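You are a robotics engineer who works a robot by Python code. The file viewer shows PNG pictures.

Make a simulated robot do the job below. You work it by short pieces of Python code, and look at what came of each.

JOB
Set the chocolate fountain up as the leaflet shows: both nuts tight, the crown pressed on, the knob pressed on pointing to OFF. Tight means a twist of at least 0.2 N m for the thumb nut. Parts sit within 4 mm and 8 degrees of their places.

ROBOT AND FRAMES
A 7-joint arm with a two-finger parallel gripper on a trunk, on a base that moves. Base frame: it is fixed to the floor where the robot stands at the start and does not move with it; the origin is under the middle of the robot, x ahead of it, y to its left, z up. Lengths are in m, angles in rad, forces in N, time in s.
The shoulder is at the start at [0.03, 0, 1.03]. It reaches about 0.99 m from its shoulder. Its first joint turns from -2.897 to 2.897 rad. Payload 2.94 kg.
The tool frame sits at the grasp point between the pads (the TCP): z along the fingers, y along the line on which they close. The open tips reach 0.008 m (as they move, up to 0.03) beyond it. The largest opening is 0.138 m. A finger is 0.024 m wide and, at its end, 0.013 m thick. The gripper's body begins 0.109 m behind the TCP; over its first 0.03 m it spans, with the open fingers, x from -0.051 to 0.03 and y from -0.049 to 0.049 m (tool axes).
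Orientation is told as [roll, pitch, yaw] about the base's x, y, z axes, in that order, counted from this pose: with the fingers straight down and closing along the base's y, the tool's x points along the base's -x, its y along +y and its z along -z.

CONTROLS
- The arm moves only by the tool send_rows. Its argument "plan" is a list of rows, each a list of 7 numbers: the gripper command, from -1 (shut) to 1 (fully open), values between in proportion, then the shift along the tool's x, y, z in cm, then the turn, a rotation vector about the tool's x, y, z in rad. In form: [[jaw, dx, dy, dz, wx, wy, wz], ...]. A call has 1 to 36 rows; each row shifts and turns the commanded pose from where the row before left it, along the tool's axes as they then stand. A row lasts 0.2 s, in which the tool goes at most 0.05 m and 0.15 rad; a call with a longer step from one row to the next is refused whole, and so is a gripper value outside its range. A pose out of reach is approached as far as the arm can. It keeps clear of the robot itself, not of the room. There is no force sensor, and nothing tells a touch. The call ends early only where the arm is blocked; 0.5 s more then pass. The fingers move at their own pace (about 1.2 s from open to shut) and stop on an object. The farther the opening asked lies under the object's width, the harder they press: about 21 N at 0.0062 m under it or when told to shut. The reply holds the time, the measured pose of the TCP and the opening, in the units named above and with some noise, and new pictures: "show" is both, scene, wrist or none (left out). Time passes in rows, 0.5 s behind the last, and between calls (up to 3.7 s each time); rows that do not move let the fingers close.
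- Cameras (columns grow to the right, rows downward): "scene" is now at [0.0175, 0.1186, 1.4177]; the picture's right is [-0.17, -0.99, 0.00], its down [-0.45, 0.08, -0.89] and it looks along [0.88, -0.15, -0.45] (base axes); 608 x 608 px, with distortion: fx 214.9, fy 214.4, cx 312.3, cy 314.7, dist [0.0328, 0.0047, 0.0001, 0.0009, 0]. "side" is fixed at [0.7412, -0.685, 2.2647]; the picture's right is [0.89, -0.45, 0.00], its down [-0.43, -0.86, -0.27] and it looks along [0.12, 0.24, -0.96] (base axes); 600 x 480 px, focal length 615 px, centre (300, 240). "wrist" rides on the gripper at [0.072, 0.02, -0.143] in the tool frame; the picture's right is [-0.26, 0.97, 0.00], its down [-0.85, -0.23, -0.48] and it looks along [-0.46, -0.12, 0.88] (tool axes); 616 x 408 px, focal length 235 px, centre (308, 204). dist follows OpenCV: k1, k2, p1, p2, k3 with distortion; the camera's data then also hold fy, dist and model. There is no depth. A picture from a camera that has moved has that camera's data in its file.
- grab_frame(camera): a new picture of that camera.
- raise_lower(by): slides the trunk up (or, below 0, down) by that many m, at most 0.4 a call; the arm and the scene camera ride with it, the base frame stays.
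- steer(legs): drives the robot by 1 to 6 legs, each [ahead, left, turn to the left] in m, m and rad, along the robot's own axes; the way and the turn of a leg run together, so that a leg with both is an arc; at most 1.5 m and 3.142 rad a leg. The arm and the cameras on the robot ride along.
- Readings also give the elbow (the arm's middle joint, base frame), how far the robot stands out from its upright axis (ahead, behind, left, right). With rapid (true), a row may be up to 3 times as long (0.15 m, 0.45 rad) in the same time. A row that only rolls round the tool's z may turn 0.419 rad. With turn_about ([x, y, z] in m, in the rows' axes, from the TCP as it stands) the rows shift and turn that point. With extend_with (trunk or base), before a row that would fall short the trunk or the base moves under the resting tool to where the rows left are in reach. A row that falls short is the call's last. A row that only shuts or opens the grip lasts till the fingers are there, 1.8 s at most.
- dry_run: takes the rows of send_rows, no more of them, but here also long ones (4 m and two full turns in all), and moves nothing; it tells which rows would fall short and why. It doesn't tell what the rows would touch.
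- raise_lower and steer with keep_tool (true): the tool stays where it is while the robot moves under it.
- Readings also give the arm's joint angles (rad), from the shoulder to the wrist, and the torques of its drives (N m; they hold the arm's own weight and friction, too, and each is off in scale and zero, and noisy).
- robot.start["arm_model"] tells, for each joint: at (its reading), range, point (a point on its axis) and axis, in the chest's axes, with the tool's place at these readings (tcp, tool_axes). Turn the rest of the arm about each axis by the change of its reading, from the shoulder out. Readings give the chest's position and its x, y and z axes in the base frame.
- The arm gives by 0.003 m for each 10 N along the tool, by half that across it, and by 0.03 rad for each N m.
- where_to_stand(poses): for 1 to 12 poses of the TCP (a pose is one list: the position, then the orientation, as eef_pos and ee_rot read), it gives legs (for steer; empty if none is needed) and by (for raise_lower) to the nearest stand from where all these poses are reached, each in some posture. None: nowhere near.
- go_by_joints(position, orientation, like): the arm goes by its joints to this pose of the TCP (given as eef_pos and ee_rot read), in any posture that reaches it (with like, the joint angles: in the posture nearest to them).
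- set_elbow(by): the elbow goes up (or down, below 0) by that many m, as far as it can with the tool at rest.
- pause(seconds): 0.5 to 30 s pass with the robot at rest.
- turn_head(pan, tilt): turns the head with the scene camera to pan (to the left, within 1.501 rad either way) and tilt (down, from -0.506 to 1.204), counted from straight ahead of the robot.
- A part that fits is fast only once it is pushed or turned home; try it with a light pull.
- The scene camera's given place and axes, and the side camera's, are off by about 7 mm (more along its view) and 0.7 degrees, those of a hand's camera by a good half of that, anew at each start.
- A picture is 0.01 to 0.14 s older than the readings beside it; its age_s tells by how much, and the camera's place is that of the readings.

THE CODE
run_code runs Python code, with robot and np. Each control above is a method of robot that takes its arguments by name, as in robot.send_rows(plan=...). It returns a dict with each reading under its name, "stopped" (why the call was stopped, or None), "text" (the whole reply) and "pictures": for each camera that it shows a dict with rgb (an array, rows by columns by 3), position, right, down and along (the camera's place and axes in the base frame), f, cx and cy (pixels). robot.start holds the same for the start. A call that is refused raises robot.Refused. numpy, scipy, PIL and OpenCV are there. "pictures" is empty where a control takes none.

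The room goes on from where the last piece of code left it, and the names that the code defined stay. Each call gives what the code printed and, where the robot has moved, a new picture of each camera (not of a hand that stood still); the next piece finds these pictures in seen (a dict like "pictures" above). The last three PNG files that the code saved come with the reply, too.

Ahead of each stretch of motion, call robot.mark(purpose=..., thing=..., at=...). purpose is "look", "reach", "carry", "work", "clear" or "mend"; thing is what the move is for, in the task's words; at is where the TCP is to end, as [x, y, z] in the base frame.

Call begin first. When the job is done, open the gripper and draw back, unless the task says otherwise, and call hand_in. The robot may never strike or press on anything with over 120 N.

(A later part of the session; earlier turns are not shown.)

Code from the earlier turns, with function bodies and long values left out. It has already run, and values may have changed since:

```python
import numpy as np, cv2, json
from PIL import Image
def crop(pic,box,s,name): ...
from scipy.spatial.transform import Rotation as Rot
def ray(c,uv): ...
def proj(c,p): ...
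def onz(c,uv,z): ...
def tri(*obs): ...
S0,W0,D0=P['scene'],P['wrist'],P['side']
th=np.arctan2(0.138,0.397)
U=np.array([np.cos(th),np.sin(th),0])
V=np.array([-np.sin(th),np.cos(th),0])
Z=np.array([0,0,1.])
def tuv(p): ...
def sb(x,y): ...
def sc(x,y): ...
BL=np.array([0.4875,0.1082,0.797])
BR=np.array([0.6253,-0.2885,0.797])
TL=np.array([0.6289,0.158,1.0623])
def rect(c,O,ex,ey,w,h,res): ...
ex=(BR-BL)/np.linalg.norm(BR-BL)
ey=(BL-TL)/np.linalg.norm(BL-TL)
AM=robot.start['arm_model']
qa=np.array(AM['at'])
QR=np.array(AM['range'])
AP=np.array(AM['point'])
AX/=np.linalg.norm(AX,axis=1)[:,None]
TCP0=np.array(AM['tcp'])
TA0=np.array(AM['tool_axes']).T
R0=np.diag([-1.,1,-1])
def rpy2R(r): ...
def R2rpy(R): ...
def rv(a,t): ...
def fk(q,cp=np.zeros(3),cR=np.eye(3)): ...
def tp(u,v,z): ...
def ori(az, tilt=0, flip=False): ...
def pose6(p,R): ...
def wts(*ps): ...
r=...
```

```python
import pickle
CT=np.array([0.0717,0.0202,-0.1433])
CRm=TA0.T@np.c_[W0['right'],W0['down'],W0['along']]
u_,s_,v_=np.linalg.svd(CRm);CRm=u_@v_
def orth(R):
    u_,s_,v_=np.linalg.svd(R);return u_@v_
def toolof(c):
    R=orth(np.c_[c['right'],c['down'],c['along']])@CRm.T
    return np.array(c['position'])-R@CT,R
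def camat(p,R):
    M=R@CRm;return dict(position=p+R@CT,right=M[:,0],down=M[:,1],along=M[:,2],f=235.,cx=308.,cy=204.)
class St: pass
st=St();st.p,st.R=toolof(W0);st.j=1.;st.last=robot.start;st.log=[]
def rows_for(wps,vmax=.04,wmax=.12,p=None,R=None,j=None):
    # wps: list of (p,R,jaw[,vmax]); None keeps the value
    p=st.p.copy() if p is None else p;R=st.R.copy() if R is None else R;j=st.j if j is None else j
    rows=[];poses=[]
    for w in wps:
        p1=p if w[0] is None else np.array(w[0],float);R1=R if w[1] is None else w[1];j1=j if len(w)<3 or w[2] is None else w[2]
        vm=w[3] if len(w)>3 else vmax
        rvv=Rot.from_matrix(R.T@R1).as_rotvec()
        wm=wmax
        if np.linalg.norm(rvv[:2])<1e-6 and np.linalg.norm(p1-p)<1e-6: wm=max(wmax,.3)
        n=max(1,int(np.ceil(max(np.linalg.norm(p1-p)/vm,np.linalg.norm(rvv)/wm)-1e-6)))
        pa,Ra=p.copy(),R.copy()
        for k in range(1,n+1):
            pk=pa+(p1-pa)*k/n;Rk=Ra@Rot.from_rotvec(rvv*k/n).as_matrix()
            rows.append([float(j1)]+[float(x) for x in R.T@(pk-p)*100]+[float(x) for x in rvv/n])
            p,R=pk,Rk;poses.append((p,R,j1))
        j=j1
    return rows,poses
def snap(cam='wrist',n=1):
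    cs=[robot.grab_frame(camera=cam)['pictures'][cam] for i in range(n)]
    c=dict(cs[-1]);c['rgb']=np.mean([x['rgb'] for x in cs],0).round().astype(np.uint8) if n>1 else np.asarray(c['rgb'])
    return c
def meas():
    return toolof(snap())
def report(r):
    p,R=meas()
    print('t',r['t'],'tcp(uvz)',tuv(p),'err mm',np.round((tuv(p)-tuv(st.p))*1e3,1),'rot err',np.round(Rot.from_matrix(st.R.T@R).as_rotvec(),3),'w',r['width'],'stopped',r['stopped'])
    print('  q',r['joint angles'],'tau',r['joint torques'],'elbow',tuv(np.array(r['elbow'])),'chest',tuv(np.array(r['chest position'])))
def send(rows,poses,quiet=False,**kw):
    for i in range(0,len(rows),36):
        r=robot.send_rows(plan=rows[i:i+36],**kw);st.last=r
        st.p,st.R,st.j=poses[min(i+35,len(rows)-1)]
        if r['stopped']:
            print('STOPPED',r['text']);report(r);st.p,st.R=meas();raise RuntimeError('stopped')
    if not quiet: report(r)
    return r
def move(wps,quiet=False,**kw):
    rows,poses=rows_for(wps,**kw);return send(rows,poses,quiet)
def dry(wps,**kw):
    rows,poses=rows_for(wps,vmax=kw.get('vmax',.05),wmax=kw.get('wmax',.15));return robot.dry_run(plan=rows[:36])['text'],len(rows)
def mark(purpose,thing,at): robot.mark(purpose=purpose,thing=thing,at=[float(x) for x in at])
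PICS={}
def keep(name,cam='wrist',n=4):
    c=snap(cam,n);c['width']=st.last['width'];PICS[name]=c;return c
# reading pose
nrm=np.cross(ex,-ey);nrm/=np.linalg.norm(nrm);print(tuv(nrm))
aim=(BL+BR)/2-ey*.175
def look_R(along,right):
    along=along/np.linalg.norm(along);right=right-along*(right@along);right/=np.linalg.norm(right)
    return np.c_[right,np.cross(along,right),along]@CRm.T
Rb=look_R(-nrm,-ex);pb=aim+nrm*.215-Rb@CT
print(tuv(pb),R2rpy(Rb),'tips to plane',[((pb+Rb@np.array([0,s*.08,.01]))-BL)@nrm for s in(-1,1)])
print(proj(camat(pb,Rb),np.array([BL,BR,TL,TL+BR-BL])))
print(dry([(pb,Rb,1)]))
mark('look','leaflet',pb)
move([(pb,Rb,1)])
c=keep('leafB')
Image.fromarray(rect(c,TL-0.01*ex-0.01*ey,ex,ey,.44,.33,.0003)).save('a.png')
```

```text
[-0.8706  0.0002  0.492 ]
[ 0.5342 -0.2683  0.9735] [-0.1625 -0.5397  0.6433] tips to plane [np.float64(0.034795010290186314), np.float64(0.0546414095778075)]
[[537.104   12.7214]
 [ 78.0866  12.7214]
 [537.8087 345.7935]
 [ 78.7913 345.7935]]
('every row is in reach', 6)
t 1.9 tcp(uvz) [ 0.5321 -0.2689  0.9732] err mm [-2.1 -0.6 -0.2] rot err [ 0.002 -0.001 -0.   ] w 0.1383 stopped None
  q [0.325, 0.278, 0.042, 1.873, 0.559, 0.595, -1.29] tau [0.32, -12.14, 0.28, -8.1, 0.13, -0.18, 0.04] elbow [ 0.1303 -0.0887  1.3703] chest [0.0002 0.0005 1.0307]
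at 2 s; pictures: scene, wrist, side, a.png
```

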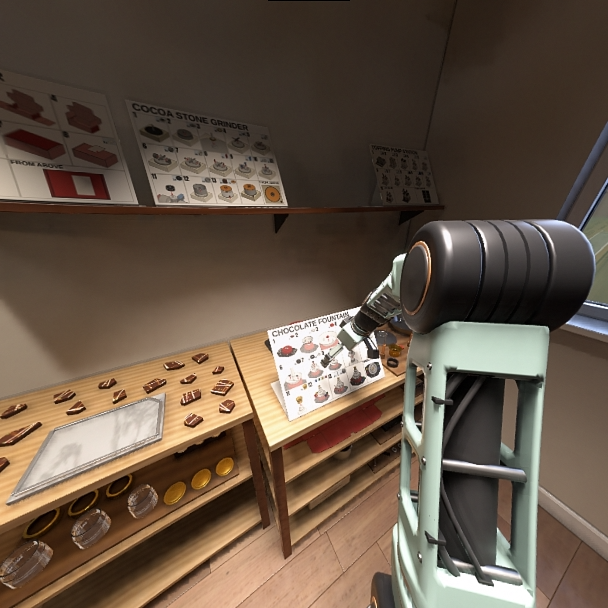

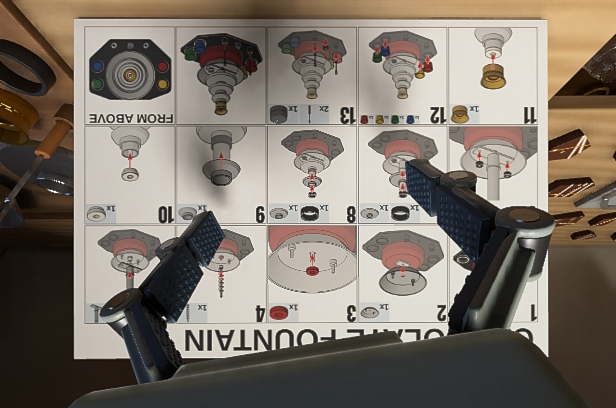

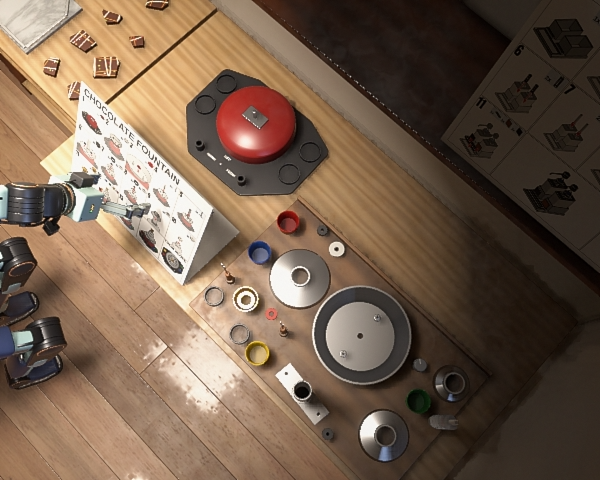

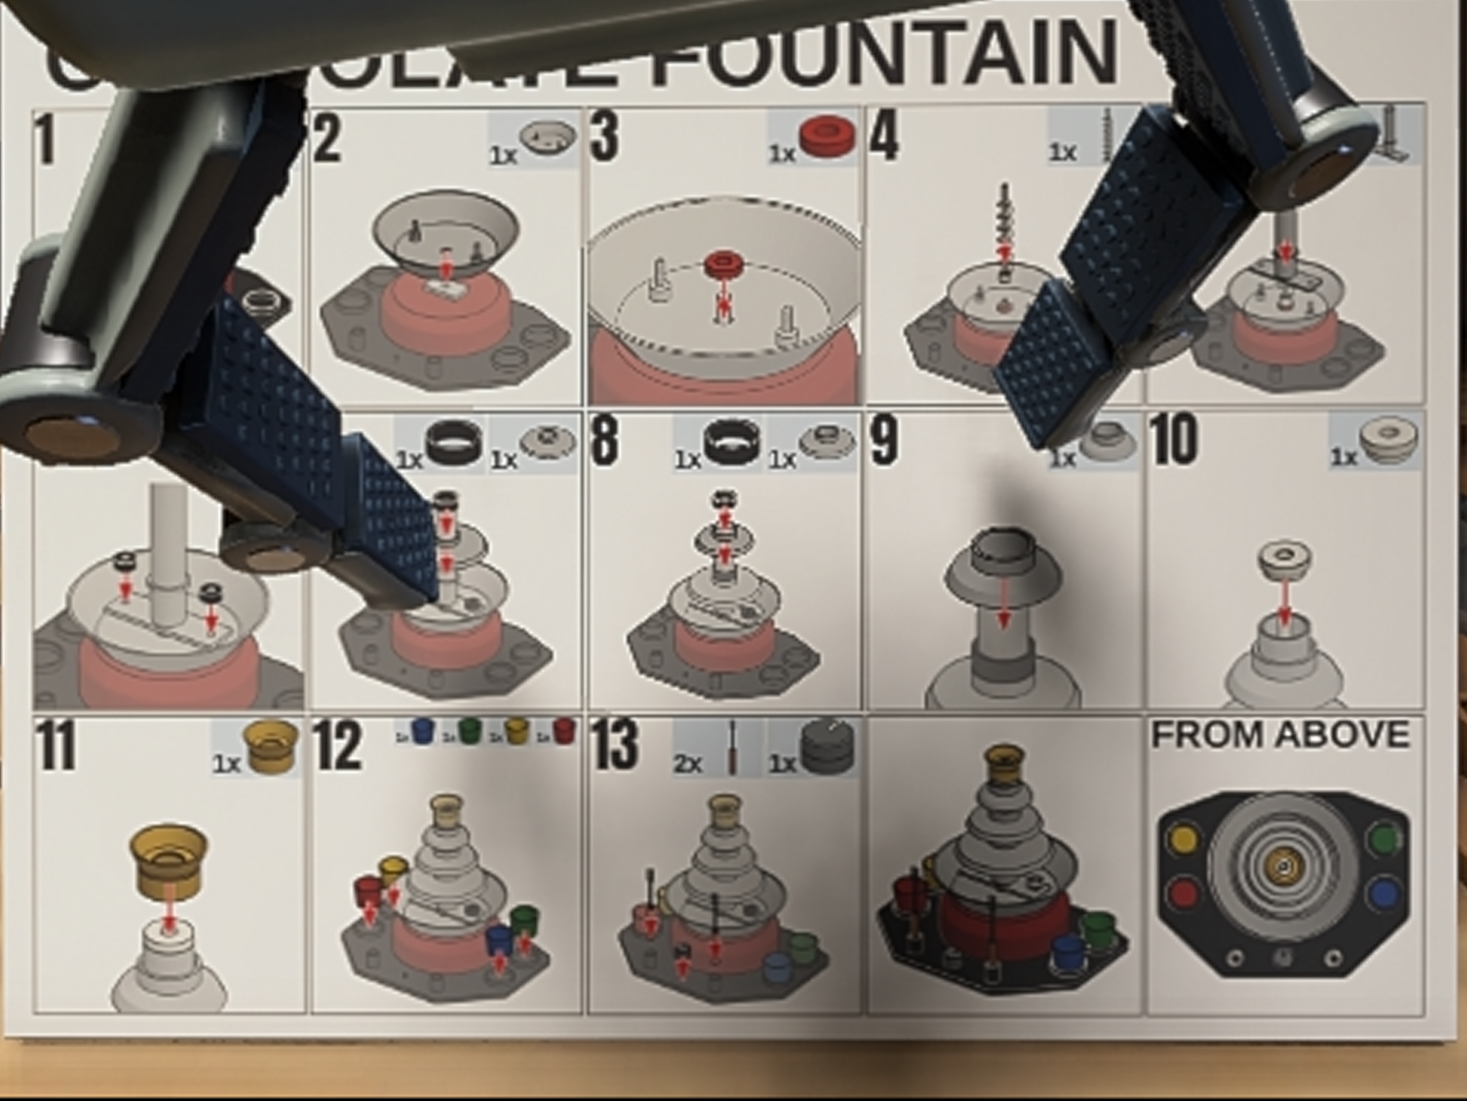

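```python
c=keep('leafB',n=10)
im=np.asarray(c['rgb'])[::-1,::-1]
g=(255*np.clip(im/215.,0,1)**.8).astype(np.uint8)
crop(g,(160,75,460,190),5,'a.png')
crop(g,(70,180,540,290),3.3,'b.png')
crop(g,(250,280,540,390),5.3,'c.png')
```

```text
at 2 s; pictures: a.png, b.png, c.png
```

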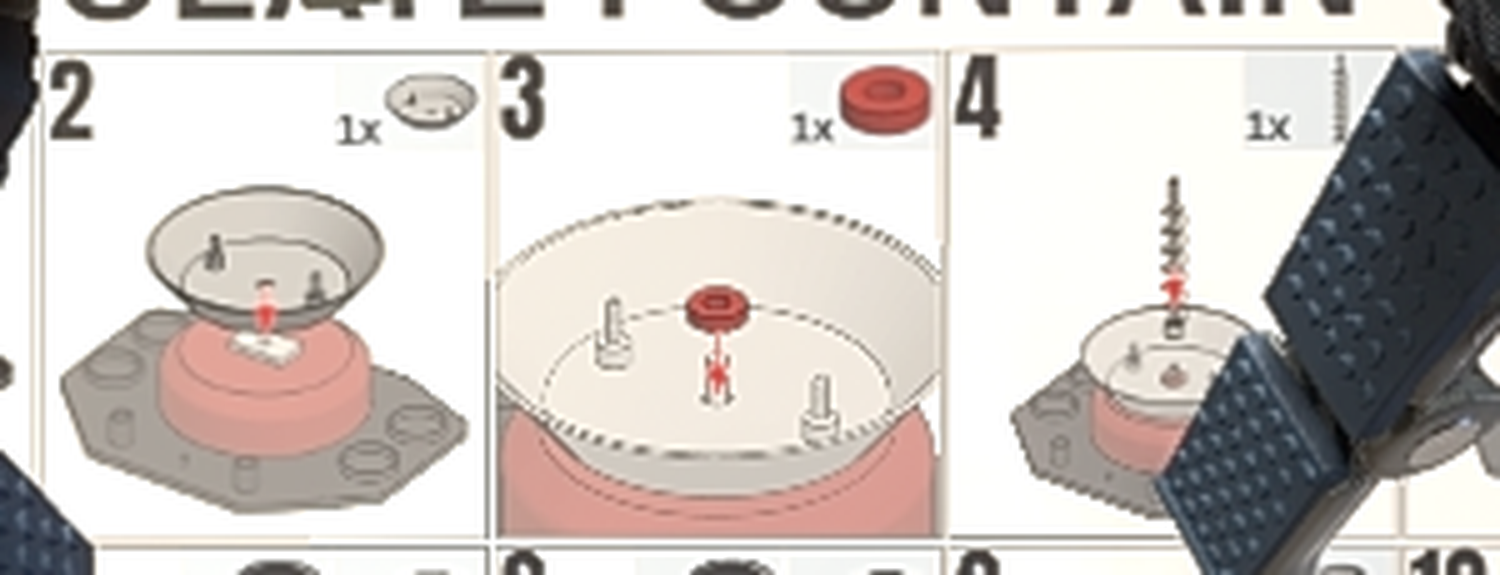

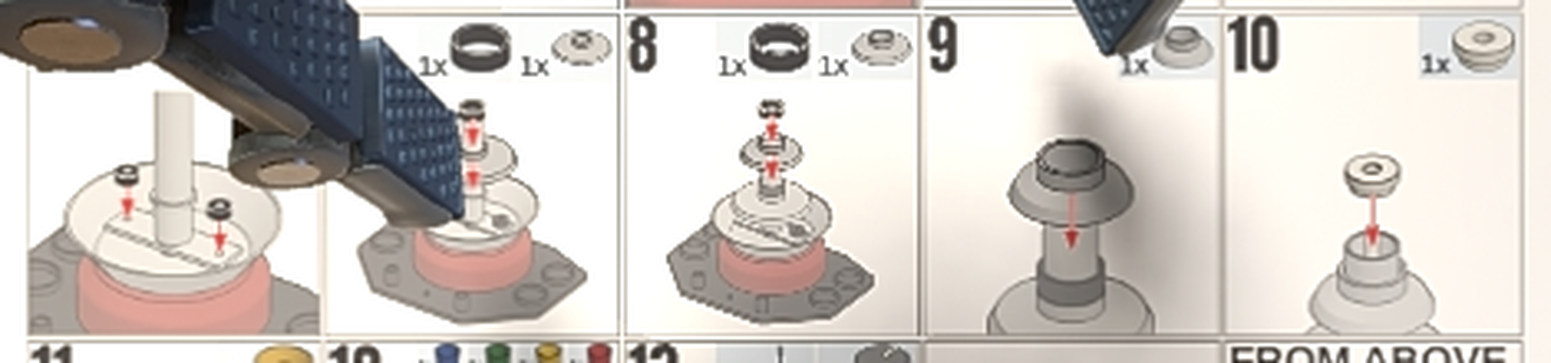

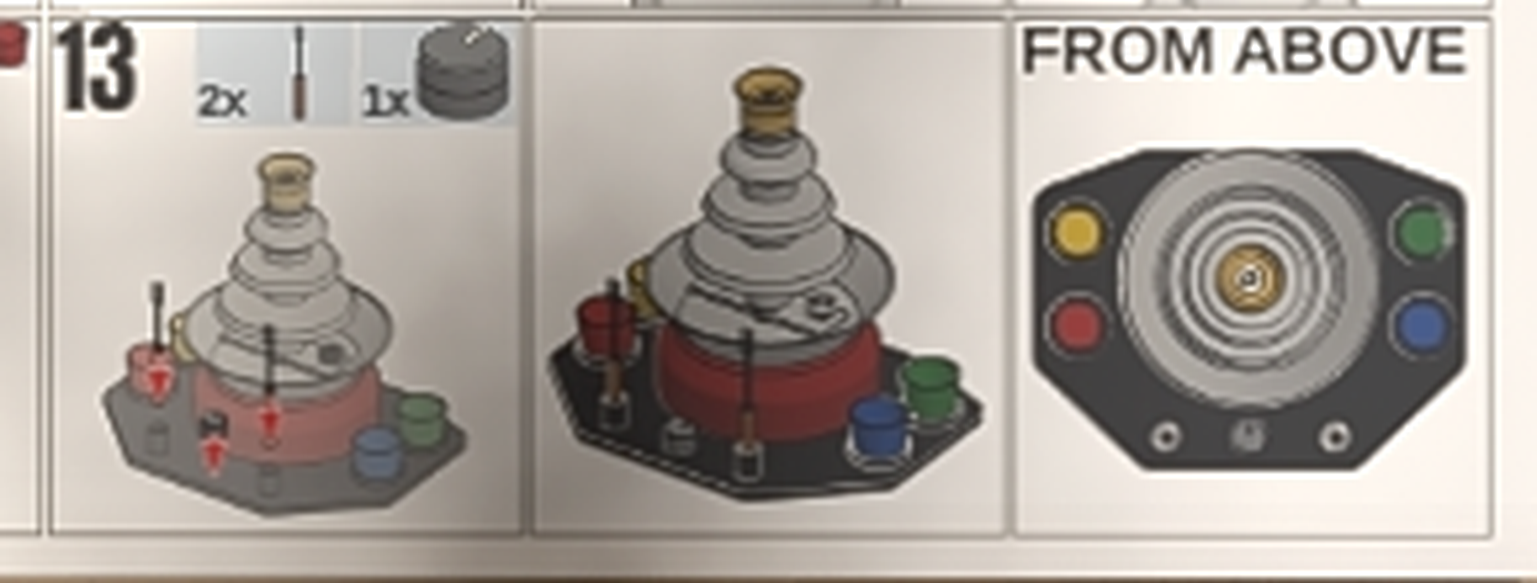

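```python
LB=PICS['leafB']
for n,a,b in [('BL',(431,156),(547,19)),('BR',(250.7,258),(74.7,18.3)),('TL',(599.8,344.8),(549,358.5))]:
    p,e=tri((W0,a),(LB,b));print(n,p,tuv(p),e)
for z in (.79,.80):
    E=[tuv(onz(W0,uv,z)) for uv in [(469.5,107.5),(400,145.5),(300,203),(240,237),(150+130/2.6,80+485/2.6)]]
    print(z,np.array(E))
    E=[tuv(onz(S0,uv,z)) for uv in [(270,450),(340,413),(400,380),(455,350.5)]]
    print(np.array(E))
crop(W0,(40,90,500,400),3,'a.png');crop(S0,(220,300,480,480),5,'b.png')
```

```text
BL [0.4838 0.1011 0.8168] [ 0.4902 -0.0633  0.8168] [[0.2, 0.2], [0.2, -0.8]]
BR [ 0.6299 -0.295   0.7979] [ 0.4981 -0.4854  0.7979] [[0.1, -0.2], [-0.4, 0.4]]
TL [0.6192 0.1504 1.0713] [ 0.6343 -0.0613  1.0713] [[-0.1, -0.7], [-0.4, 0.6]]
0.79 [[ 0.4604  0.0269  0.79  ]
 [ 0.4542 -0.0955  0.79  ]
 [ 0.4487 -0.3126  0.79  ]
 [ 0.4436 -0.4718  0.79  ]
 [ 0.4547 -0.6098  0.79  ]]
[[ 0.4472  0.0297  0.79  ]
 [ 0.4504 -0.2167  0.79  ]
 [ 0.4625 -0.5176  0.79  ]
 [ 0.478  -0.9051  0.79  ]]
0.8 [[ 0.4559  0.0222  0.8   ]
 [ 0.4498 -0.0973  0.8   ]
 [ 0.4445 -0.3093  0.8   ]
 [ 0.4395 -0.4647  0.8   ]
 [ 0.4504 -0.5994  0.8   ]]
[[ 0.4409  0.031   0.8   ]
 [ 0.4441 -0.2116  0.8   ]
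 [ 0.4561 -0.5077  0.8   ]
 [ 0.4712 -0.889   0.8   ]]
at 2 s; pictures: a.png, b.png
```

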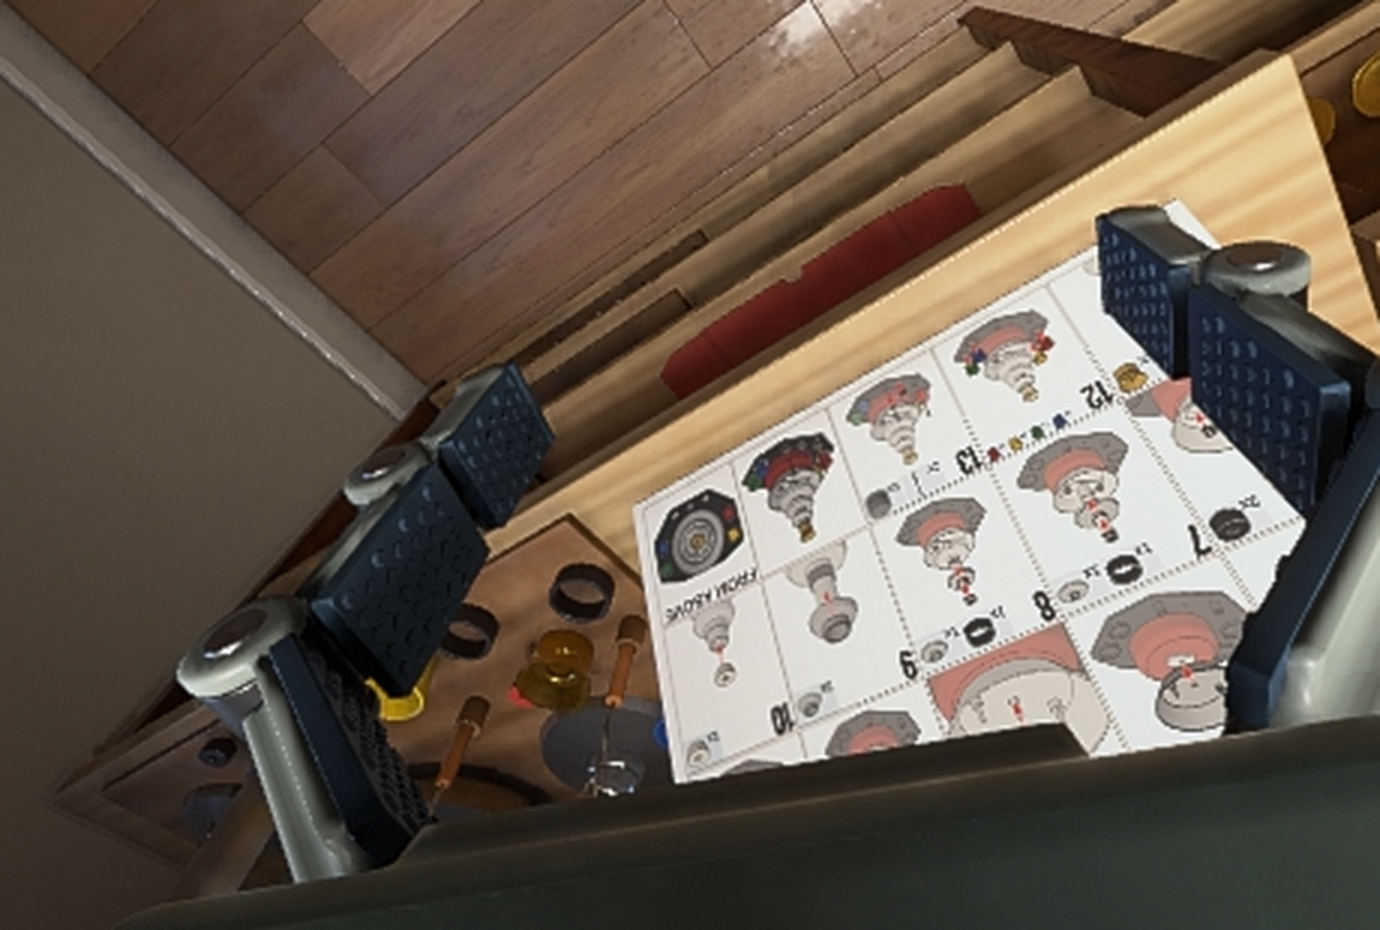

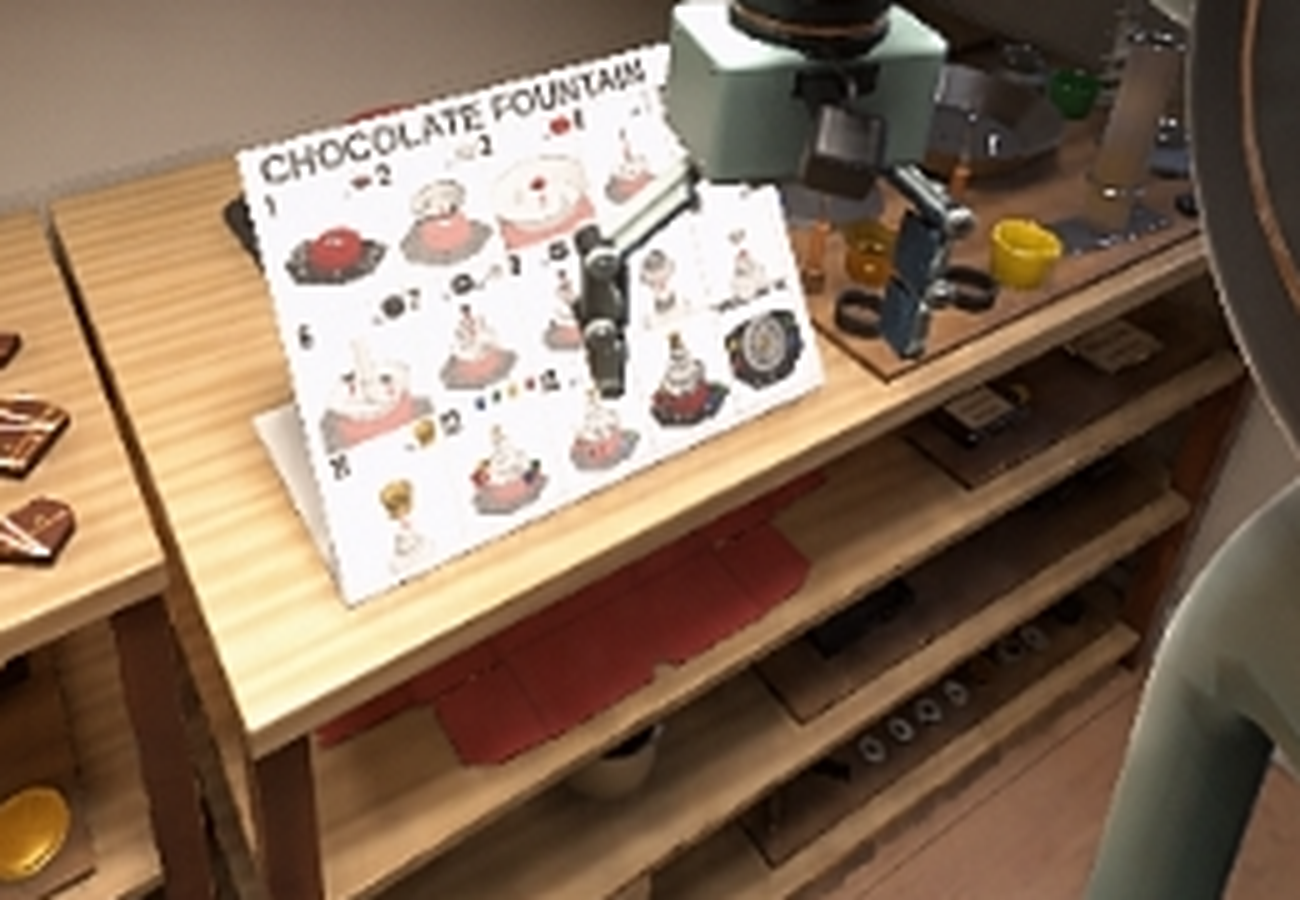

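```python
p,R=meas();print((tuv(p)-tuv(st.p))*1e3)
def rebase():
    st.p,st.R=meas()
mark('reach','bowl',st.p+Z*.17)
r=robot.raise_lower(by=0.17);st.last=r;print(r['text']);rebase()
keep('up1');keep('up1s','scene')
print(tuv(st.p))
```

```text
[-2.1081 -0.5971 -0.2472]
t: 4.5
eef_pos: [0.5902, -0.0802, 1.1422]
ee_rot: [-0.166, -0.539, 0.644]
width: 0.1383
joint angles: [0.328, 0.278, 0.045, 1.873, 0.559, 0.593, -1.292]
joint torques: [-0.61, -12.24, 0.0, -7.57, 0.17, -0.16, 0.06]
elbow: [0.1565, -0.0387, 1.5368]
trunk travel left (down, up): [-0.42, 0.034]
robot x, y, heading: [-0.0036, 0.0035, 0.003]
stands out: [0.647, 0.283, 0.283, 0.283]
chest position: [-0.0001, 0.0007, 1.1999]
chest axes: [[1.0, 0.0, 0.0], [0.0, 1.0, 0.0], [0.0, 0.0, 1.0]]
head pan, tilt: [-0.168, 0.469]
[ 0.5327 -0.2691  1.1428]
at 5 s; pictures: scene, wrist, side
```

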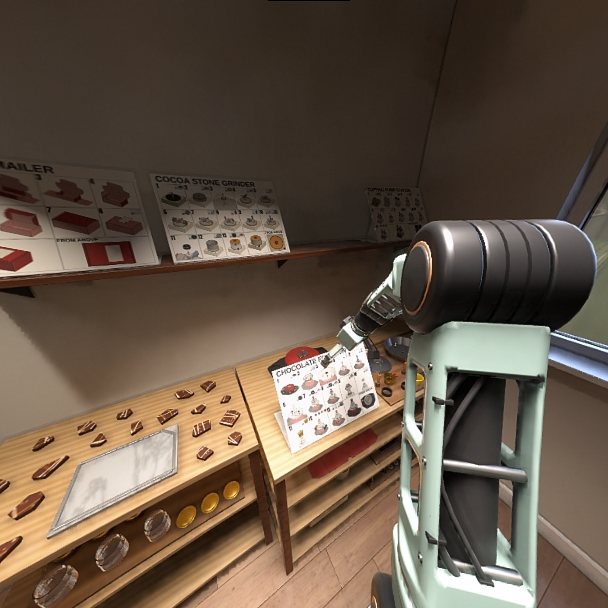

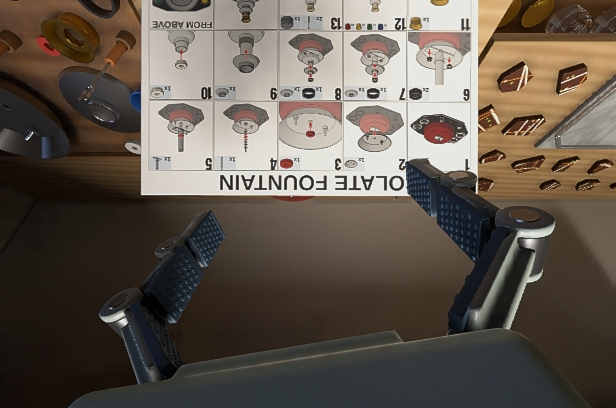

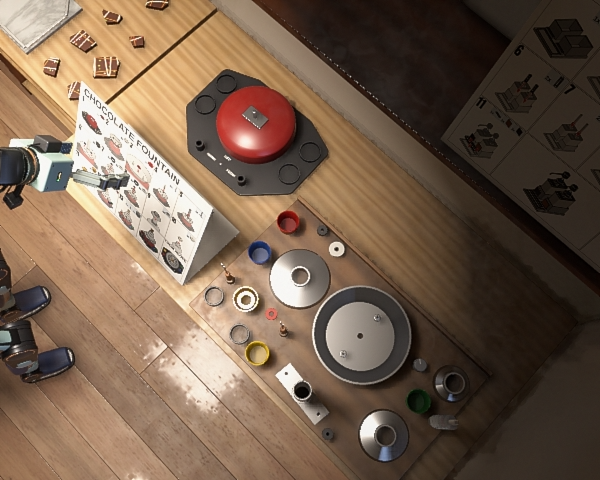

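```python
def leg_to(u,v,hd):
    r=st.last;cp=np.array(r['chest position']);ca=np.array(r['chest axes']);h=np.arctan2(ca[0][1],ca[0][0])
    d=rv(Z,-h)@(tp(u,v,0)-np.array([cp[0],cp[1],0]));t=hd-h
    M=np.eye(2) if abs(t)<1e-4 else np.array([[np.sin(t),-(1-np.cos(t))],[1-np.cos(t),np.sin(t)]])/t
    a=np.linalg.solve(M,d[:2]);return [float(a[0]),float(a[1]),float(t)]
lg=leg_to(.145,-.55,th);print(lg)
mark('reach','bowl',tp(.735,-.63,1.143))
r=robot.steer(legs=[lg]);st.last=r;print(r['text']);rebase()
print(tuv(st.p),tuv(np.array(r['chest position'])))
keep('d1');keep('d1s','scene');keep('d1d','side',8)
```

```text
[0.2356259978152287, -0.5213167653896071, 0.3345414294052813]
t: 9.7
eef_pos: [0.9008, -0.3455, 1.143]
ee_rot: [-0.163, -0.537, 0.987]
width: 0.1383
joint angles: [0.328, 0.278, 0.044, 1.873, 0.559, 0.595, -1.292]
joint torques: [-0.27, -12.64, 0.11, -7.03, 0.15, -0.35, 0.05]
elbow: [0.4779, -0.458, 1.5367]
trunk travel left (down, up): [-0.42, 0.034]
robot x, y, heading: [0.3185, -0.469, 0.339]
stands out: [0.647, 0.283, 0.283, 0.283]
chest position: [0.3181, -0.4688, 1.2001]
chest axes: [[0.9423, 0.3349, 0.0], [-0.3349, 0.9423, -0.0002], [0.0, 0.0002, 1.0]]
head pan, tilt: [-0.168, 0.469]
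[ 0.7391 -0.6217  1.1426] [ 0.1465 -0.5473  1.2001]
at 10 s; pictures: scene, wrist, side
```

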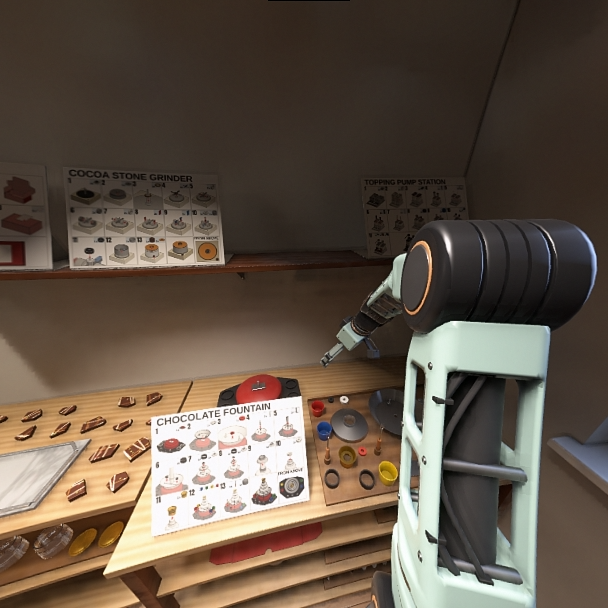

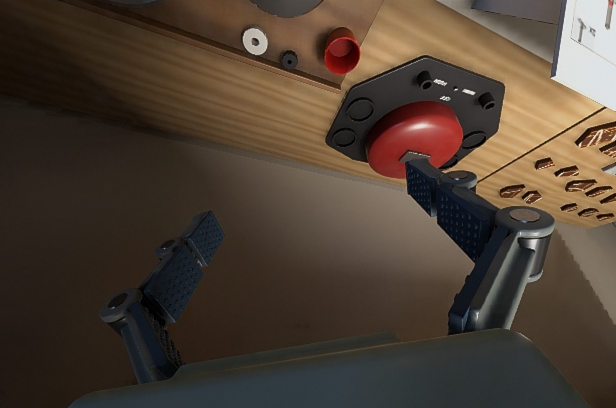

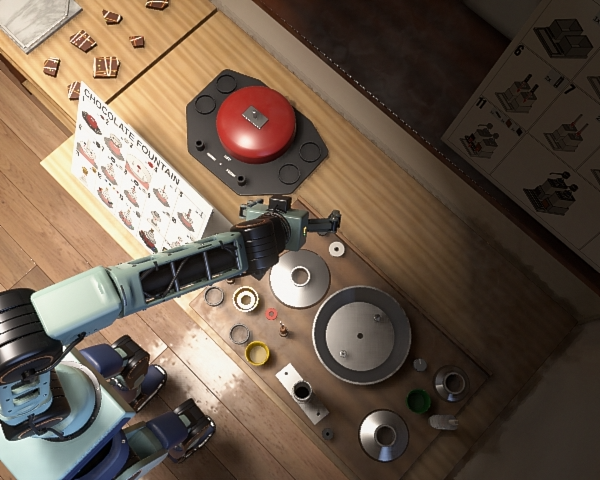

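```python
def chest():
    r=st.last;return np.array(r['chest position']),orth(np.array(r['chest axes']).T)
def swivel(pts):
    s,e,w=pts[1],pts[3],pts[5];a=(w-s)/np.linalg.norm(w-s);up=Z-a*(a@Z);up/=np.linalg.norm(up);ev=e-s
    return np.arctan2(ev@np.cross(up,a),ev@up)
def ik(p,R,q0,ch=None,it=60,knull=.0):
    cp,cR=ch or chest();q=np.array(q0,float)
    for i in range(it):
        t,Rt,pts,axs=fk(q,cp,cR)
        e=np.r_[p-t,Rot.from_matrix(R@Rt.T).as_rotvec()*.3]
        if np.linalg.norm(e)<1e-5: break
        J=np.r_[np.cross(axs,t-pts).T,axs.T*.3]
        dq=J.T@np.linalg.solve(J@J.T+1e-5*np.eye(6),e)
        if knull and i<it//2: dq+=(np.eye(7)-np.linalg.pinv(J)@J)@(-knull*q*np.array([0,0,1,0,0,0,0]))
        m=np.abs(dq).max()
        q=np.clip(q+dq*min(1,.3/m),QR[:,0],QR[:,1])
    return q,np.linalg.norm(e)
def d_leaf(P):
    u,v,z=P@U,P@V,P[:,2]
    tri_=np.array([[.488,.80],[.637,1.072],[.685,.80]]);q=np.c_[u,z];ds=[];ins=np.ones(len(P),bool)
    for i in range(3):
        a,b=tri_[i],tri_[(i+1)%3];t=np.clip((q-a)@(b-a)/((b-a)@(b-a)),0,1);ds.append(np.linalg.norm(q-a-t[:,None]*(b-a),axis=1))
        ins&=((b-a)[0]*(q-a)[:,1]-(b-a)[1]*(q-a)[:,0])<0
    d2=np.where(ins,0,np.min(ds,0));dv=np.maximum(0,np.maximum(-.487-v,v+.058));return np.hypot(d2,dv)
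def d_shelf(P): return np.hypot(np.maximum(0,.915-P@U),np.maximum(0,np.maximum(1.372-P[:,2],P[:,2]-1.42)))
CYL={}  # name: (u,v,radius,z0,z1)
def d_cyl(P,c): return np.hypot(np.maximum(0,np.hypot(P@U-c[0],P@V-c[1])-c[2]),np.maximum(0,np.maximum(c[3]-P[:,2],P[:,2]-c[4])))
def boxpts(x,y,z,n=4):
    g=np.meshgrid(np.linspace(*x,n),np.linspace(*y,n),np.linspace(*z,n));return np.c_[g[0].ravel(),g[1].ravel(),g[2].ravel()]
HAND=np.r_[boxpts((-.051,.032),(-.05,.05),(-.18,-.109),6),boxpts((.035,.097),(0,.04),(-.175,-.125))]
def tipz(w): return .03-.022*(w/.138)**2
def fingerpts(w):
    o=[]
    for s in(-1,1):
        o.append(boxpts((-.012,.012),(s*w/2,s*(w/2+.013)),(tipz(w)-.03,tipz(w)),3))
        o.append(boxpts((-.015,.015),(s*w/2,s*(w/2+.026)),(tipz(w)-.075,tipz(w)-.03),3))
        a=np.array([0,s*(w/2+.018),tipz(w)-.07]);b=np.array([0,s*.035,-.11])
        for t in(.25,.5,.75): o.append(boxpts((-.015,.015),(-.012,.012),(0,0),2)+a+(b-a)*t)
    return np.vstack(o)
def clear(q,w=.138,skip=(),ch=None,fing=True):
    t,R,pts,axs=fk(q,*(ch or chest()))
    H=np.r_[HAND,fingerpts(w)] if fing else HAND
    P=[H@R.T+t];rad=[np.zeros(len(H))]
    for a,b,r0,r1 in[(t-R[:,2]*.18,pts[5],.04,.045),(pts[5],pts[4],.052,.05),(pts[4],pts[3],.06,.08)]:
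        s=np.linspace(0,1,10);P.append(a+(b-a)*s[:,None]);rad.append(r0+(r1-r0)*s)
    P=np.vstack(P);rad=np.concatenate(rad)
    o={'leaf':(d_leaf(P)-rad).min(),'shelf':(d_shelf(P)-rad).min()}
    for k,c in CYL.items():
        if k not in skip: o[k]=(d_cyl(P,c)-rad).min()
    return o
def sim(wps,skip=(),q=None,p=None,R=None,j=None,ch=None,verbose=True,fing=True):
    rows,poses=rows_for(wps,vmax=.02,wmax=.08,p=p,R=R,j=j)
    q=np.array(st.last['joint angles']) if q is None else q;mn={};worst=0;qs=[]
    for i,(pp,RR,jj) in enumerate(poses):
        q,e=ik(pp,RR,q,ch);worst=max(worst,e);qs.append(q)
        for k,v in clear(q,(jj+1)/2*.138,skip,ch,fing).items():
            if k not in mn or v<mn[k][0]: mn[k]=(round(float(v),3),i)
    qs=np.array(qs)
    if verbose: print('n',len(poses),'ikerr %.4f'%worst,'q',np.round(q,2),'limit margin %.2f'%np.minimum(qs-QR[:,0],QR[:,1]-qs).min(),'clear',sorted([(v,k) for k,v in mn.items() if v[0]<.06])[:6])
    return q
D=np.deg2rad
CYL.update(tower=(.508,-.865,.022,.8,1.02),auger=(.674,-1.128,.02,.8,1.03),fork1=(.578,-.554,.008,.8,.96),fork2=(.576,-.736,.008,.8,.96),motor=(.905,-.315,.095,.8,.90))
for az,t in[(0,20),(0,25),(-10,25)]:
    R=ori(D(az),D(t),True);p=tp(.885,-.33,1.0)
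    sim([(tp(.82,-.48,1.12),None,1),(p,R,1)])
    print(dry([(p,R,1)]))
```

```text
n 42 ikerr 0.0000 q [-0.2   1.01  0.28  1.01 -0.47  0.86 -2.57] limit margin 0.44 clear []
('every row is in reach', 18)
n 42 ikerr 0.0000 q [-0.21  0.95  0.25  1.15 -0.53  0.7  -2.47] limit margin 0.53 clear []
('every row is in reach', 18)
n 40 ikerr 0.0000 q [-0.29  0.97  0.16  1.09 -0.51  0.77 -2.29] limit margin 0.70 clear []
('every row is in reach', 17)
at 10 s; pictures: scene, wrist, side
```

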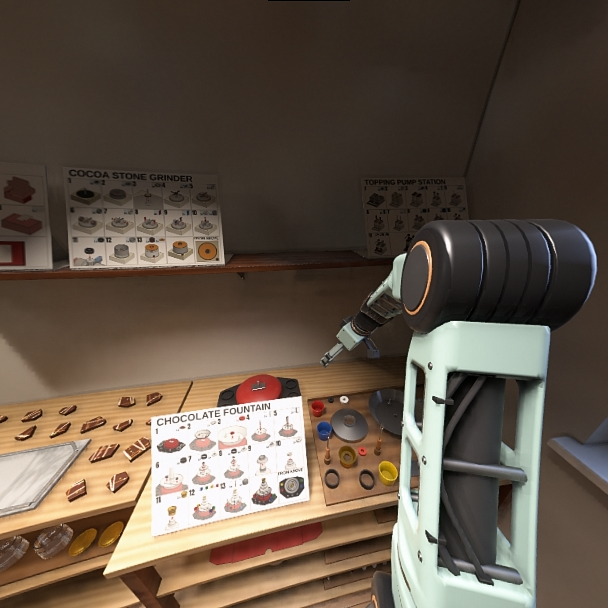

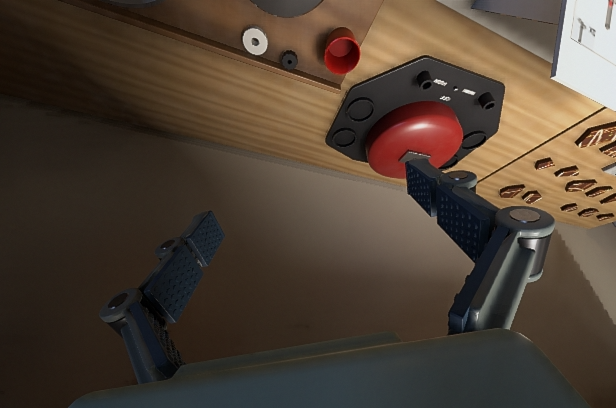

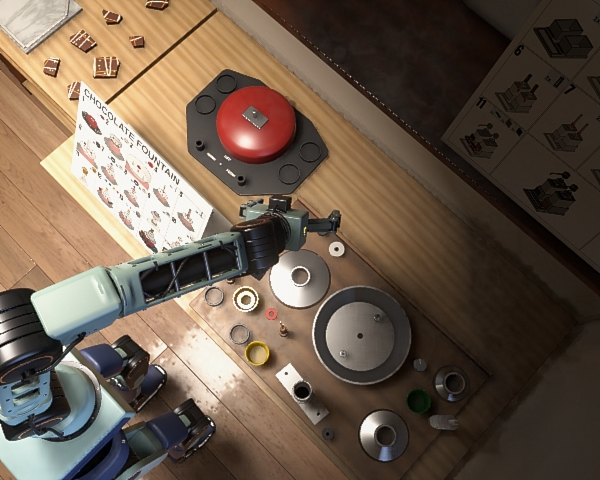

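```python
R=ori(0,D(22),True);p=tp(.885,-.315,.965)
wps=[(tp(.87,-.35,1.02),R,1),(p,R,1)]
sim(wps)
mark('look','fountain base',p)
move(wps)
c=keep('base1',n=8);crop(c,(100,20,520,340),3.4,'a.png')
```

```text
n 37 ikerr 0.0000 q [-0.25  1.04  0.21  1.04 -0.46  0.75 -2.51] limit margin 0.44 clear [((0.053, 36), 'motor'), ((0.057, 9), 'leaf')]
t 14.9 tcp(uvz) [ 0.8854 -0.3139  0.9636] err mm [ 0.4  1.1 -1.4] rot err [-0.    -0.006 -0.002] w 0.1383 stopped None
  q [-0.251, 1.044, 0.215, 1.04, -0.461, 0.754, -2.52] tau [-0.05, -21.18, 1.62, -6.97, -0.43, -0.39, 0.05] elbow [ 0.4909 -0.455   1.3511] chest [ 0.1459 -0.5472  1.2   ]
at 15 s; pictures: scene, wrist, side, a.png
```

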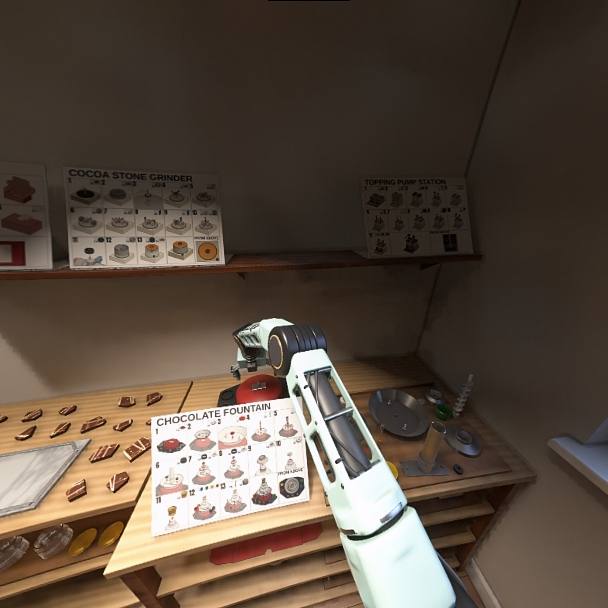

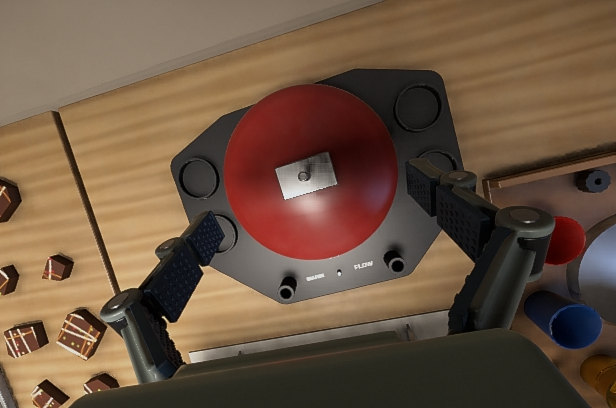

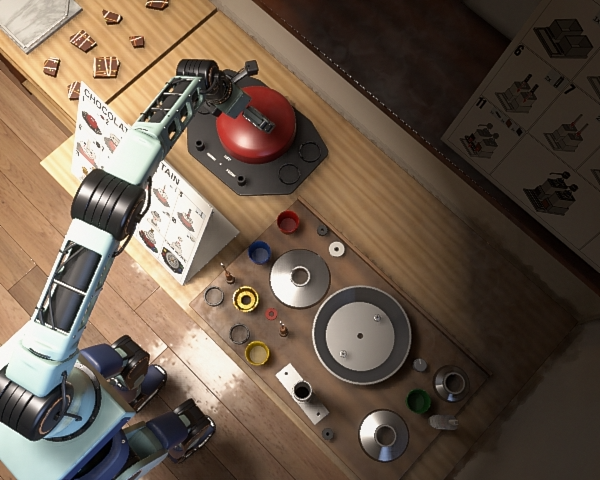

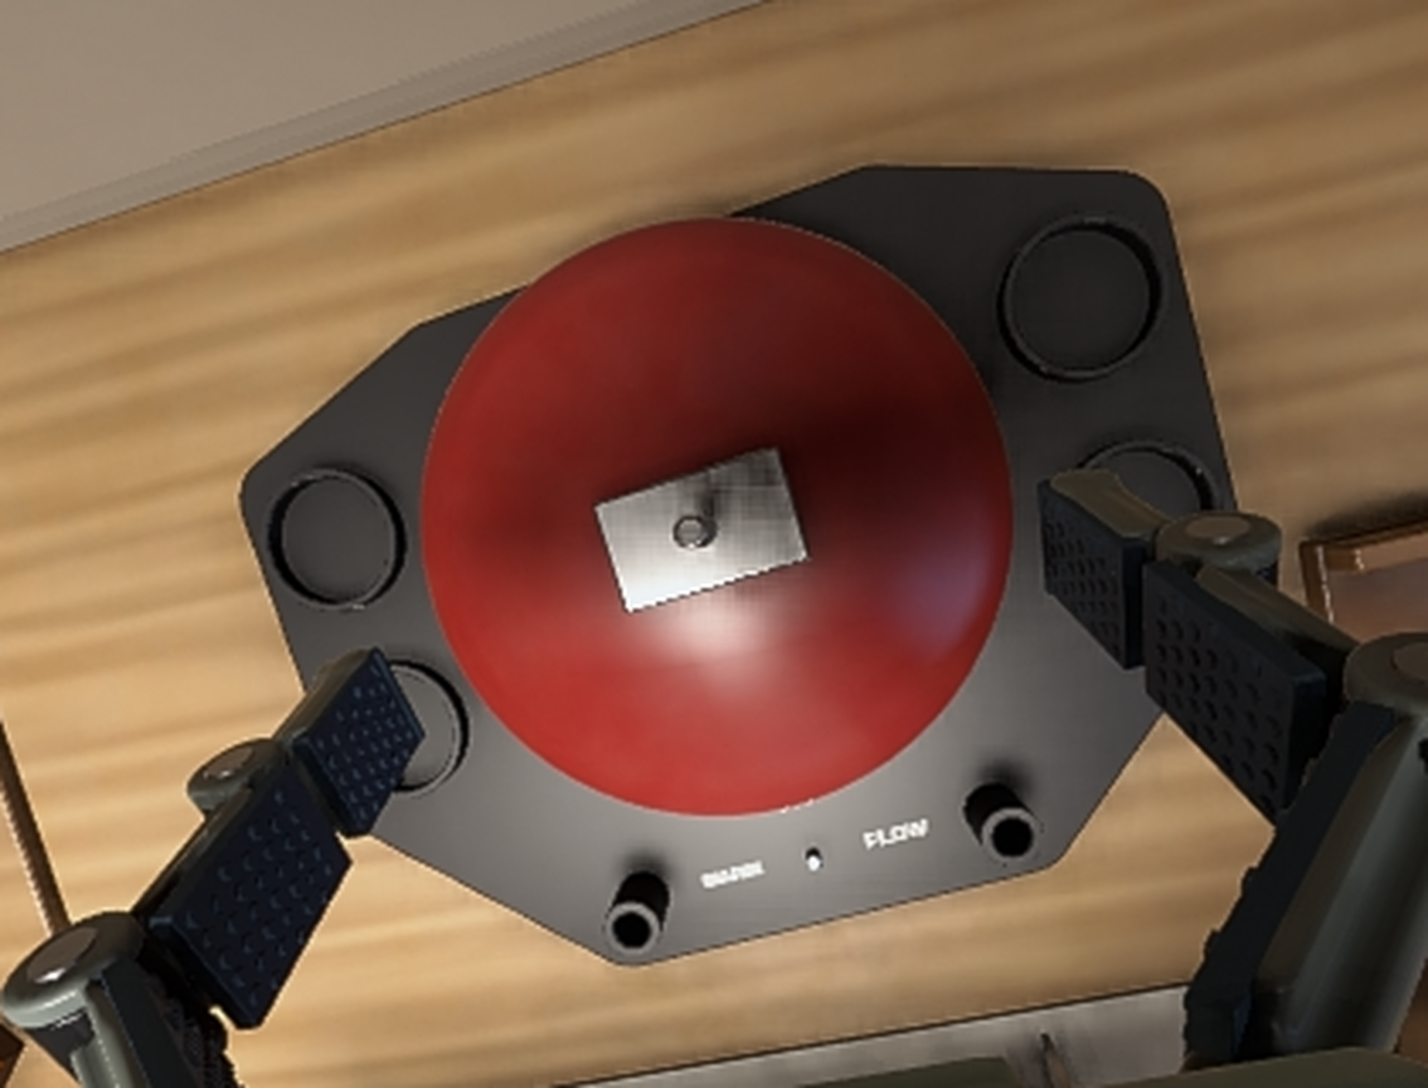

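```python
R1=ori(D(-35),D(22),True);p1=tp(.79,-.53,1.03)
R2=ori(D(-90),D(22),True);p2=tp(.70,-.85,.97)
q=sim([(tp(.87,-.36,1.0),ori(D(-8),D(22),True),1),(p1,R1,1)]);sim([(tp(.72,-.78,1.02),ori(D(-80),D(22),True),1),(p2,R2,1)],q=q,p=p1,R=R1)
mark('reach','bowl',p2)
move([(tp(.87,-.36,1.0),ori(D(-8),D(22),True),1),(p1,R1,1)])
c=keep('mid1',n=8);crop(c,(0,0,616,408),2.4,'a.png')
```

```text
n 13 ikerr 0.0000 q [-0.15  0.63 -0.02  1.61 -0.41  0.66 -2.09] limit margin 0.53 clear []
n 18 ikerr 0.0000 q [ 0.18  0.8  -0.29  1.52 -0.23  0.71 -1.76] limit margin 0.91 clear []
t 16.9 tcp(uvz) [ 0.793  -0.5318  1.0299] err mm [ 3.  -1.8 -0.1] rot err [-0.    -0.002  0.   ] w 0.1383 stopped None
  q [-0.124, 0.628, 0.005, 1.604, -0.428, 0.668, -2.091] tau [-0.16, -16.3, -0.41, -6.93, -0.59, -0.03, 0.08] elbow [ 0.4134 -0.5152  1.4703] chest [ 0.1461 -0.547   1.2   ]
at 17 s; pictures: scene, wrist, side, a.png
```

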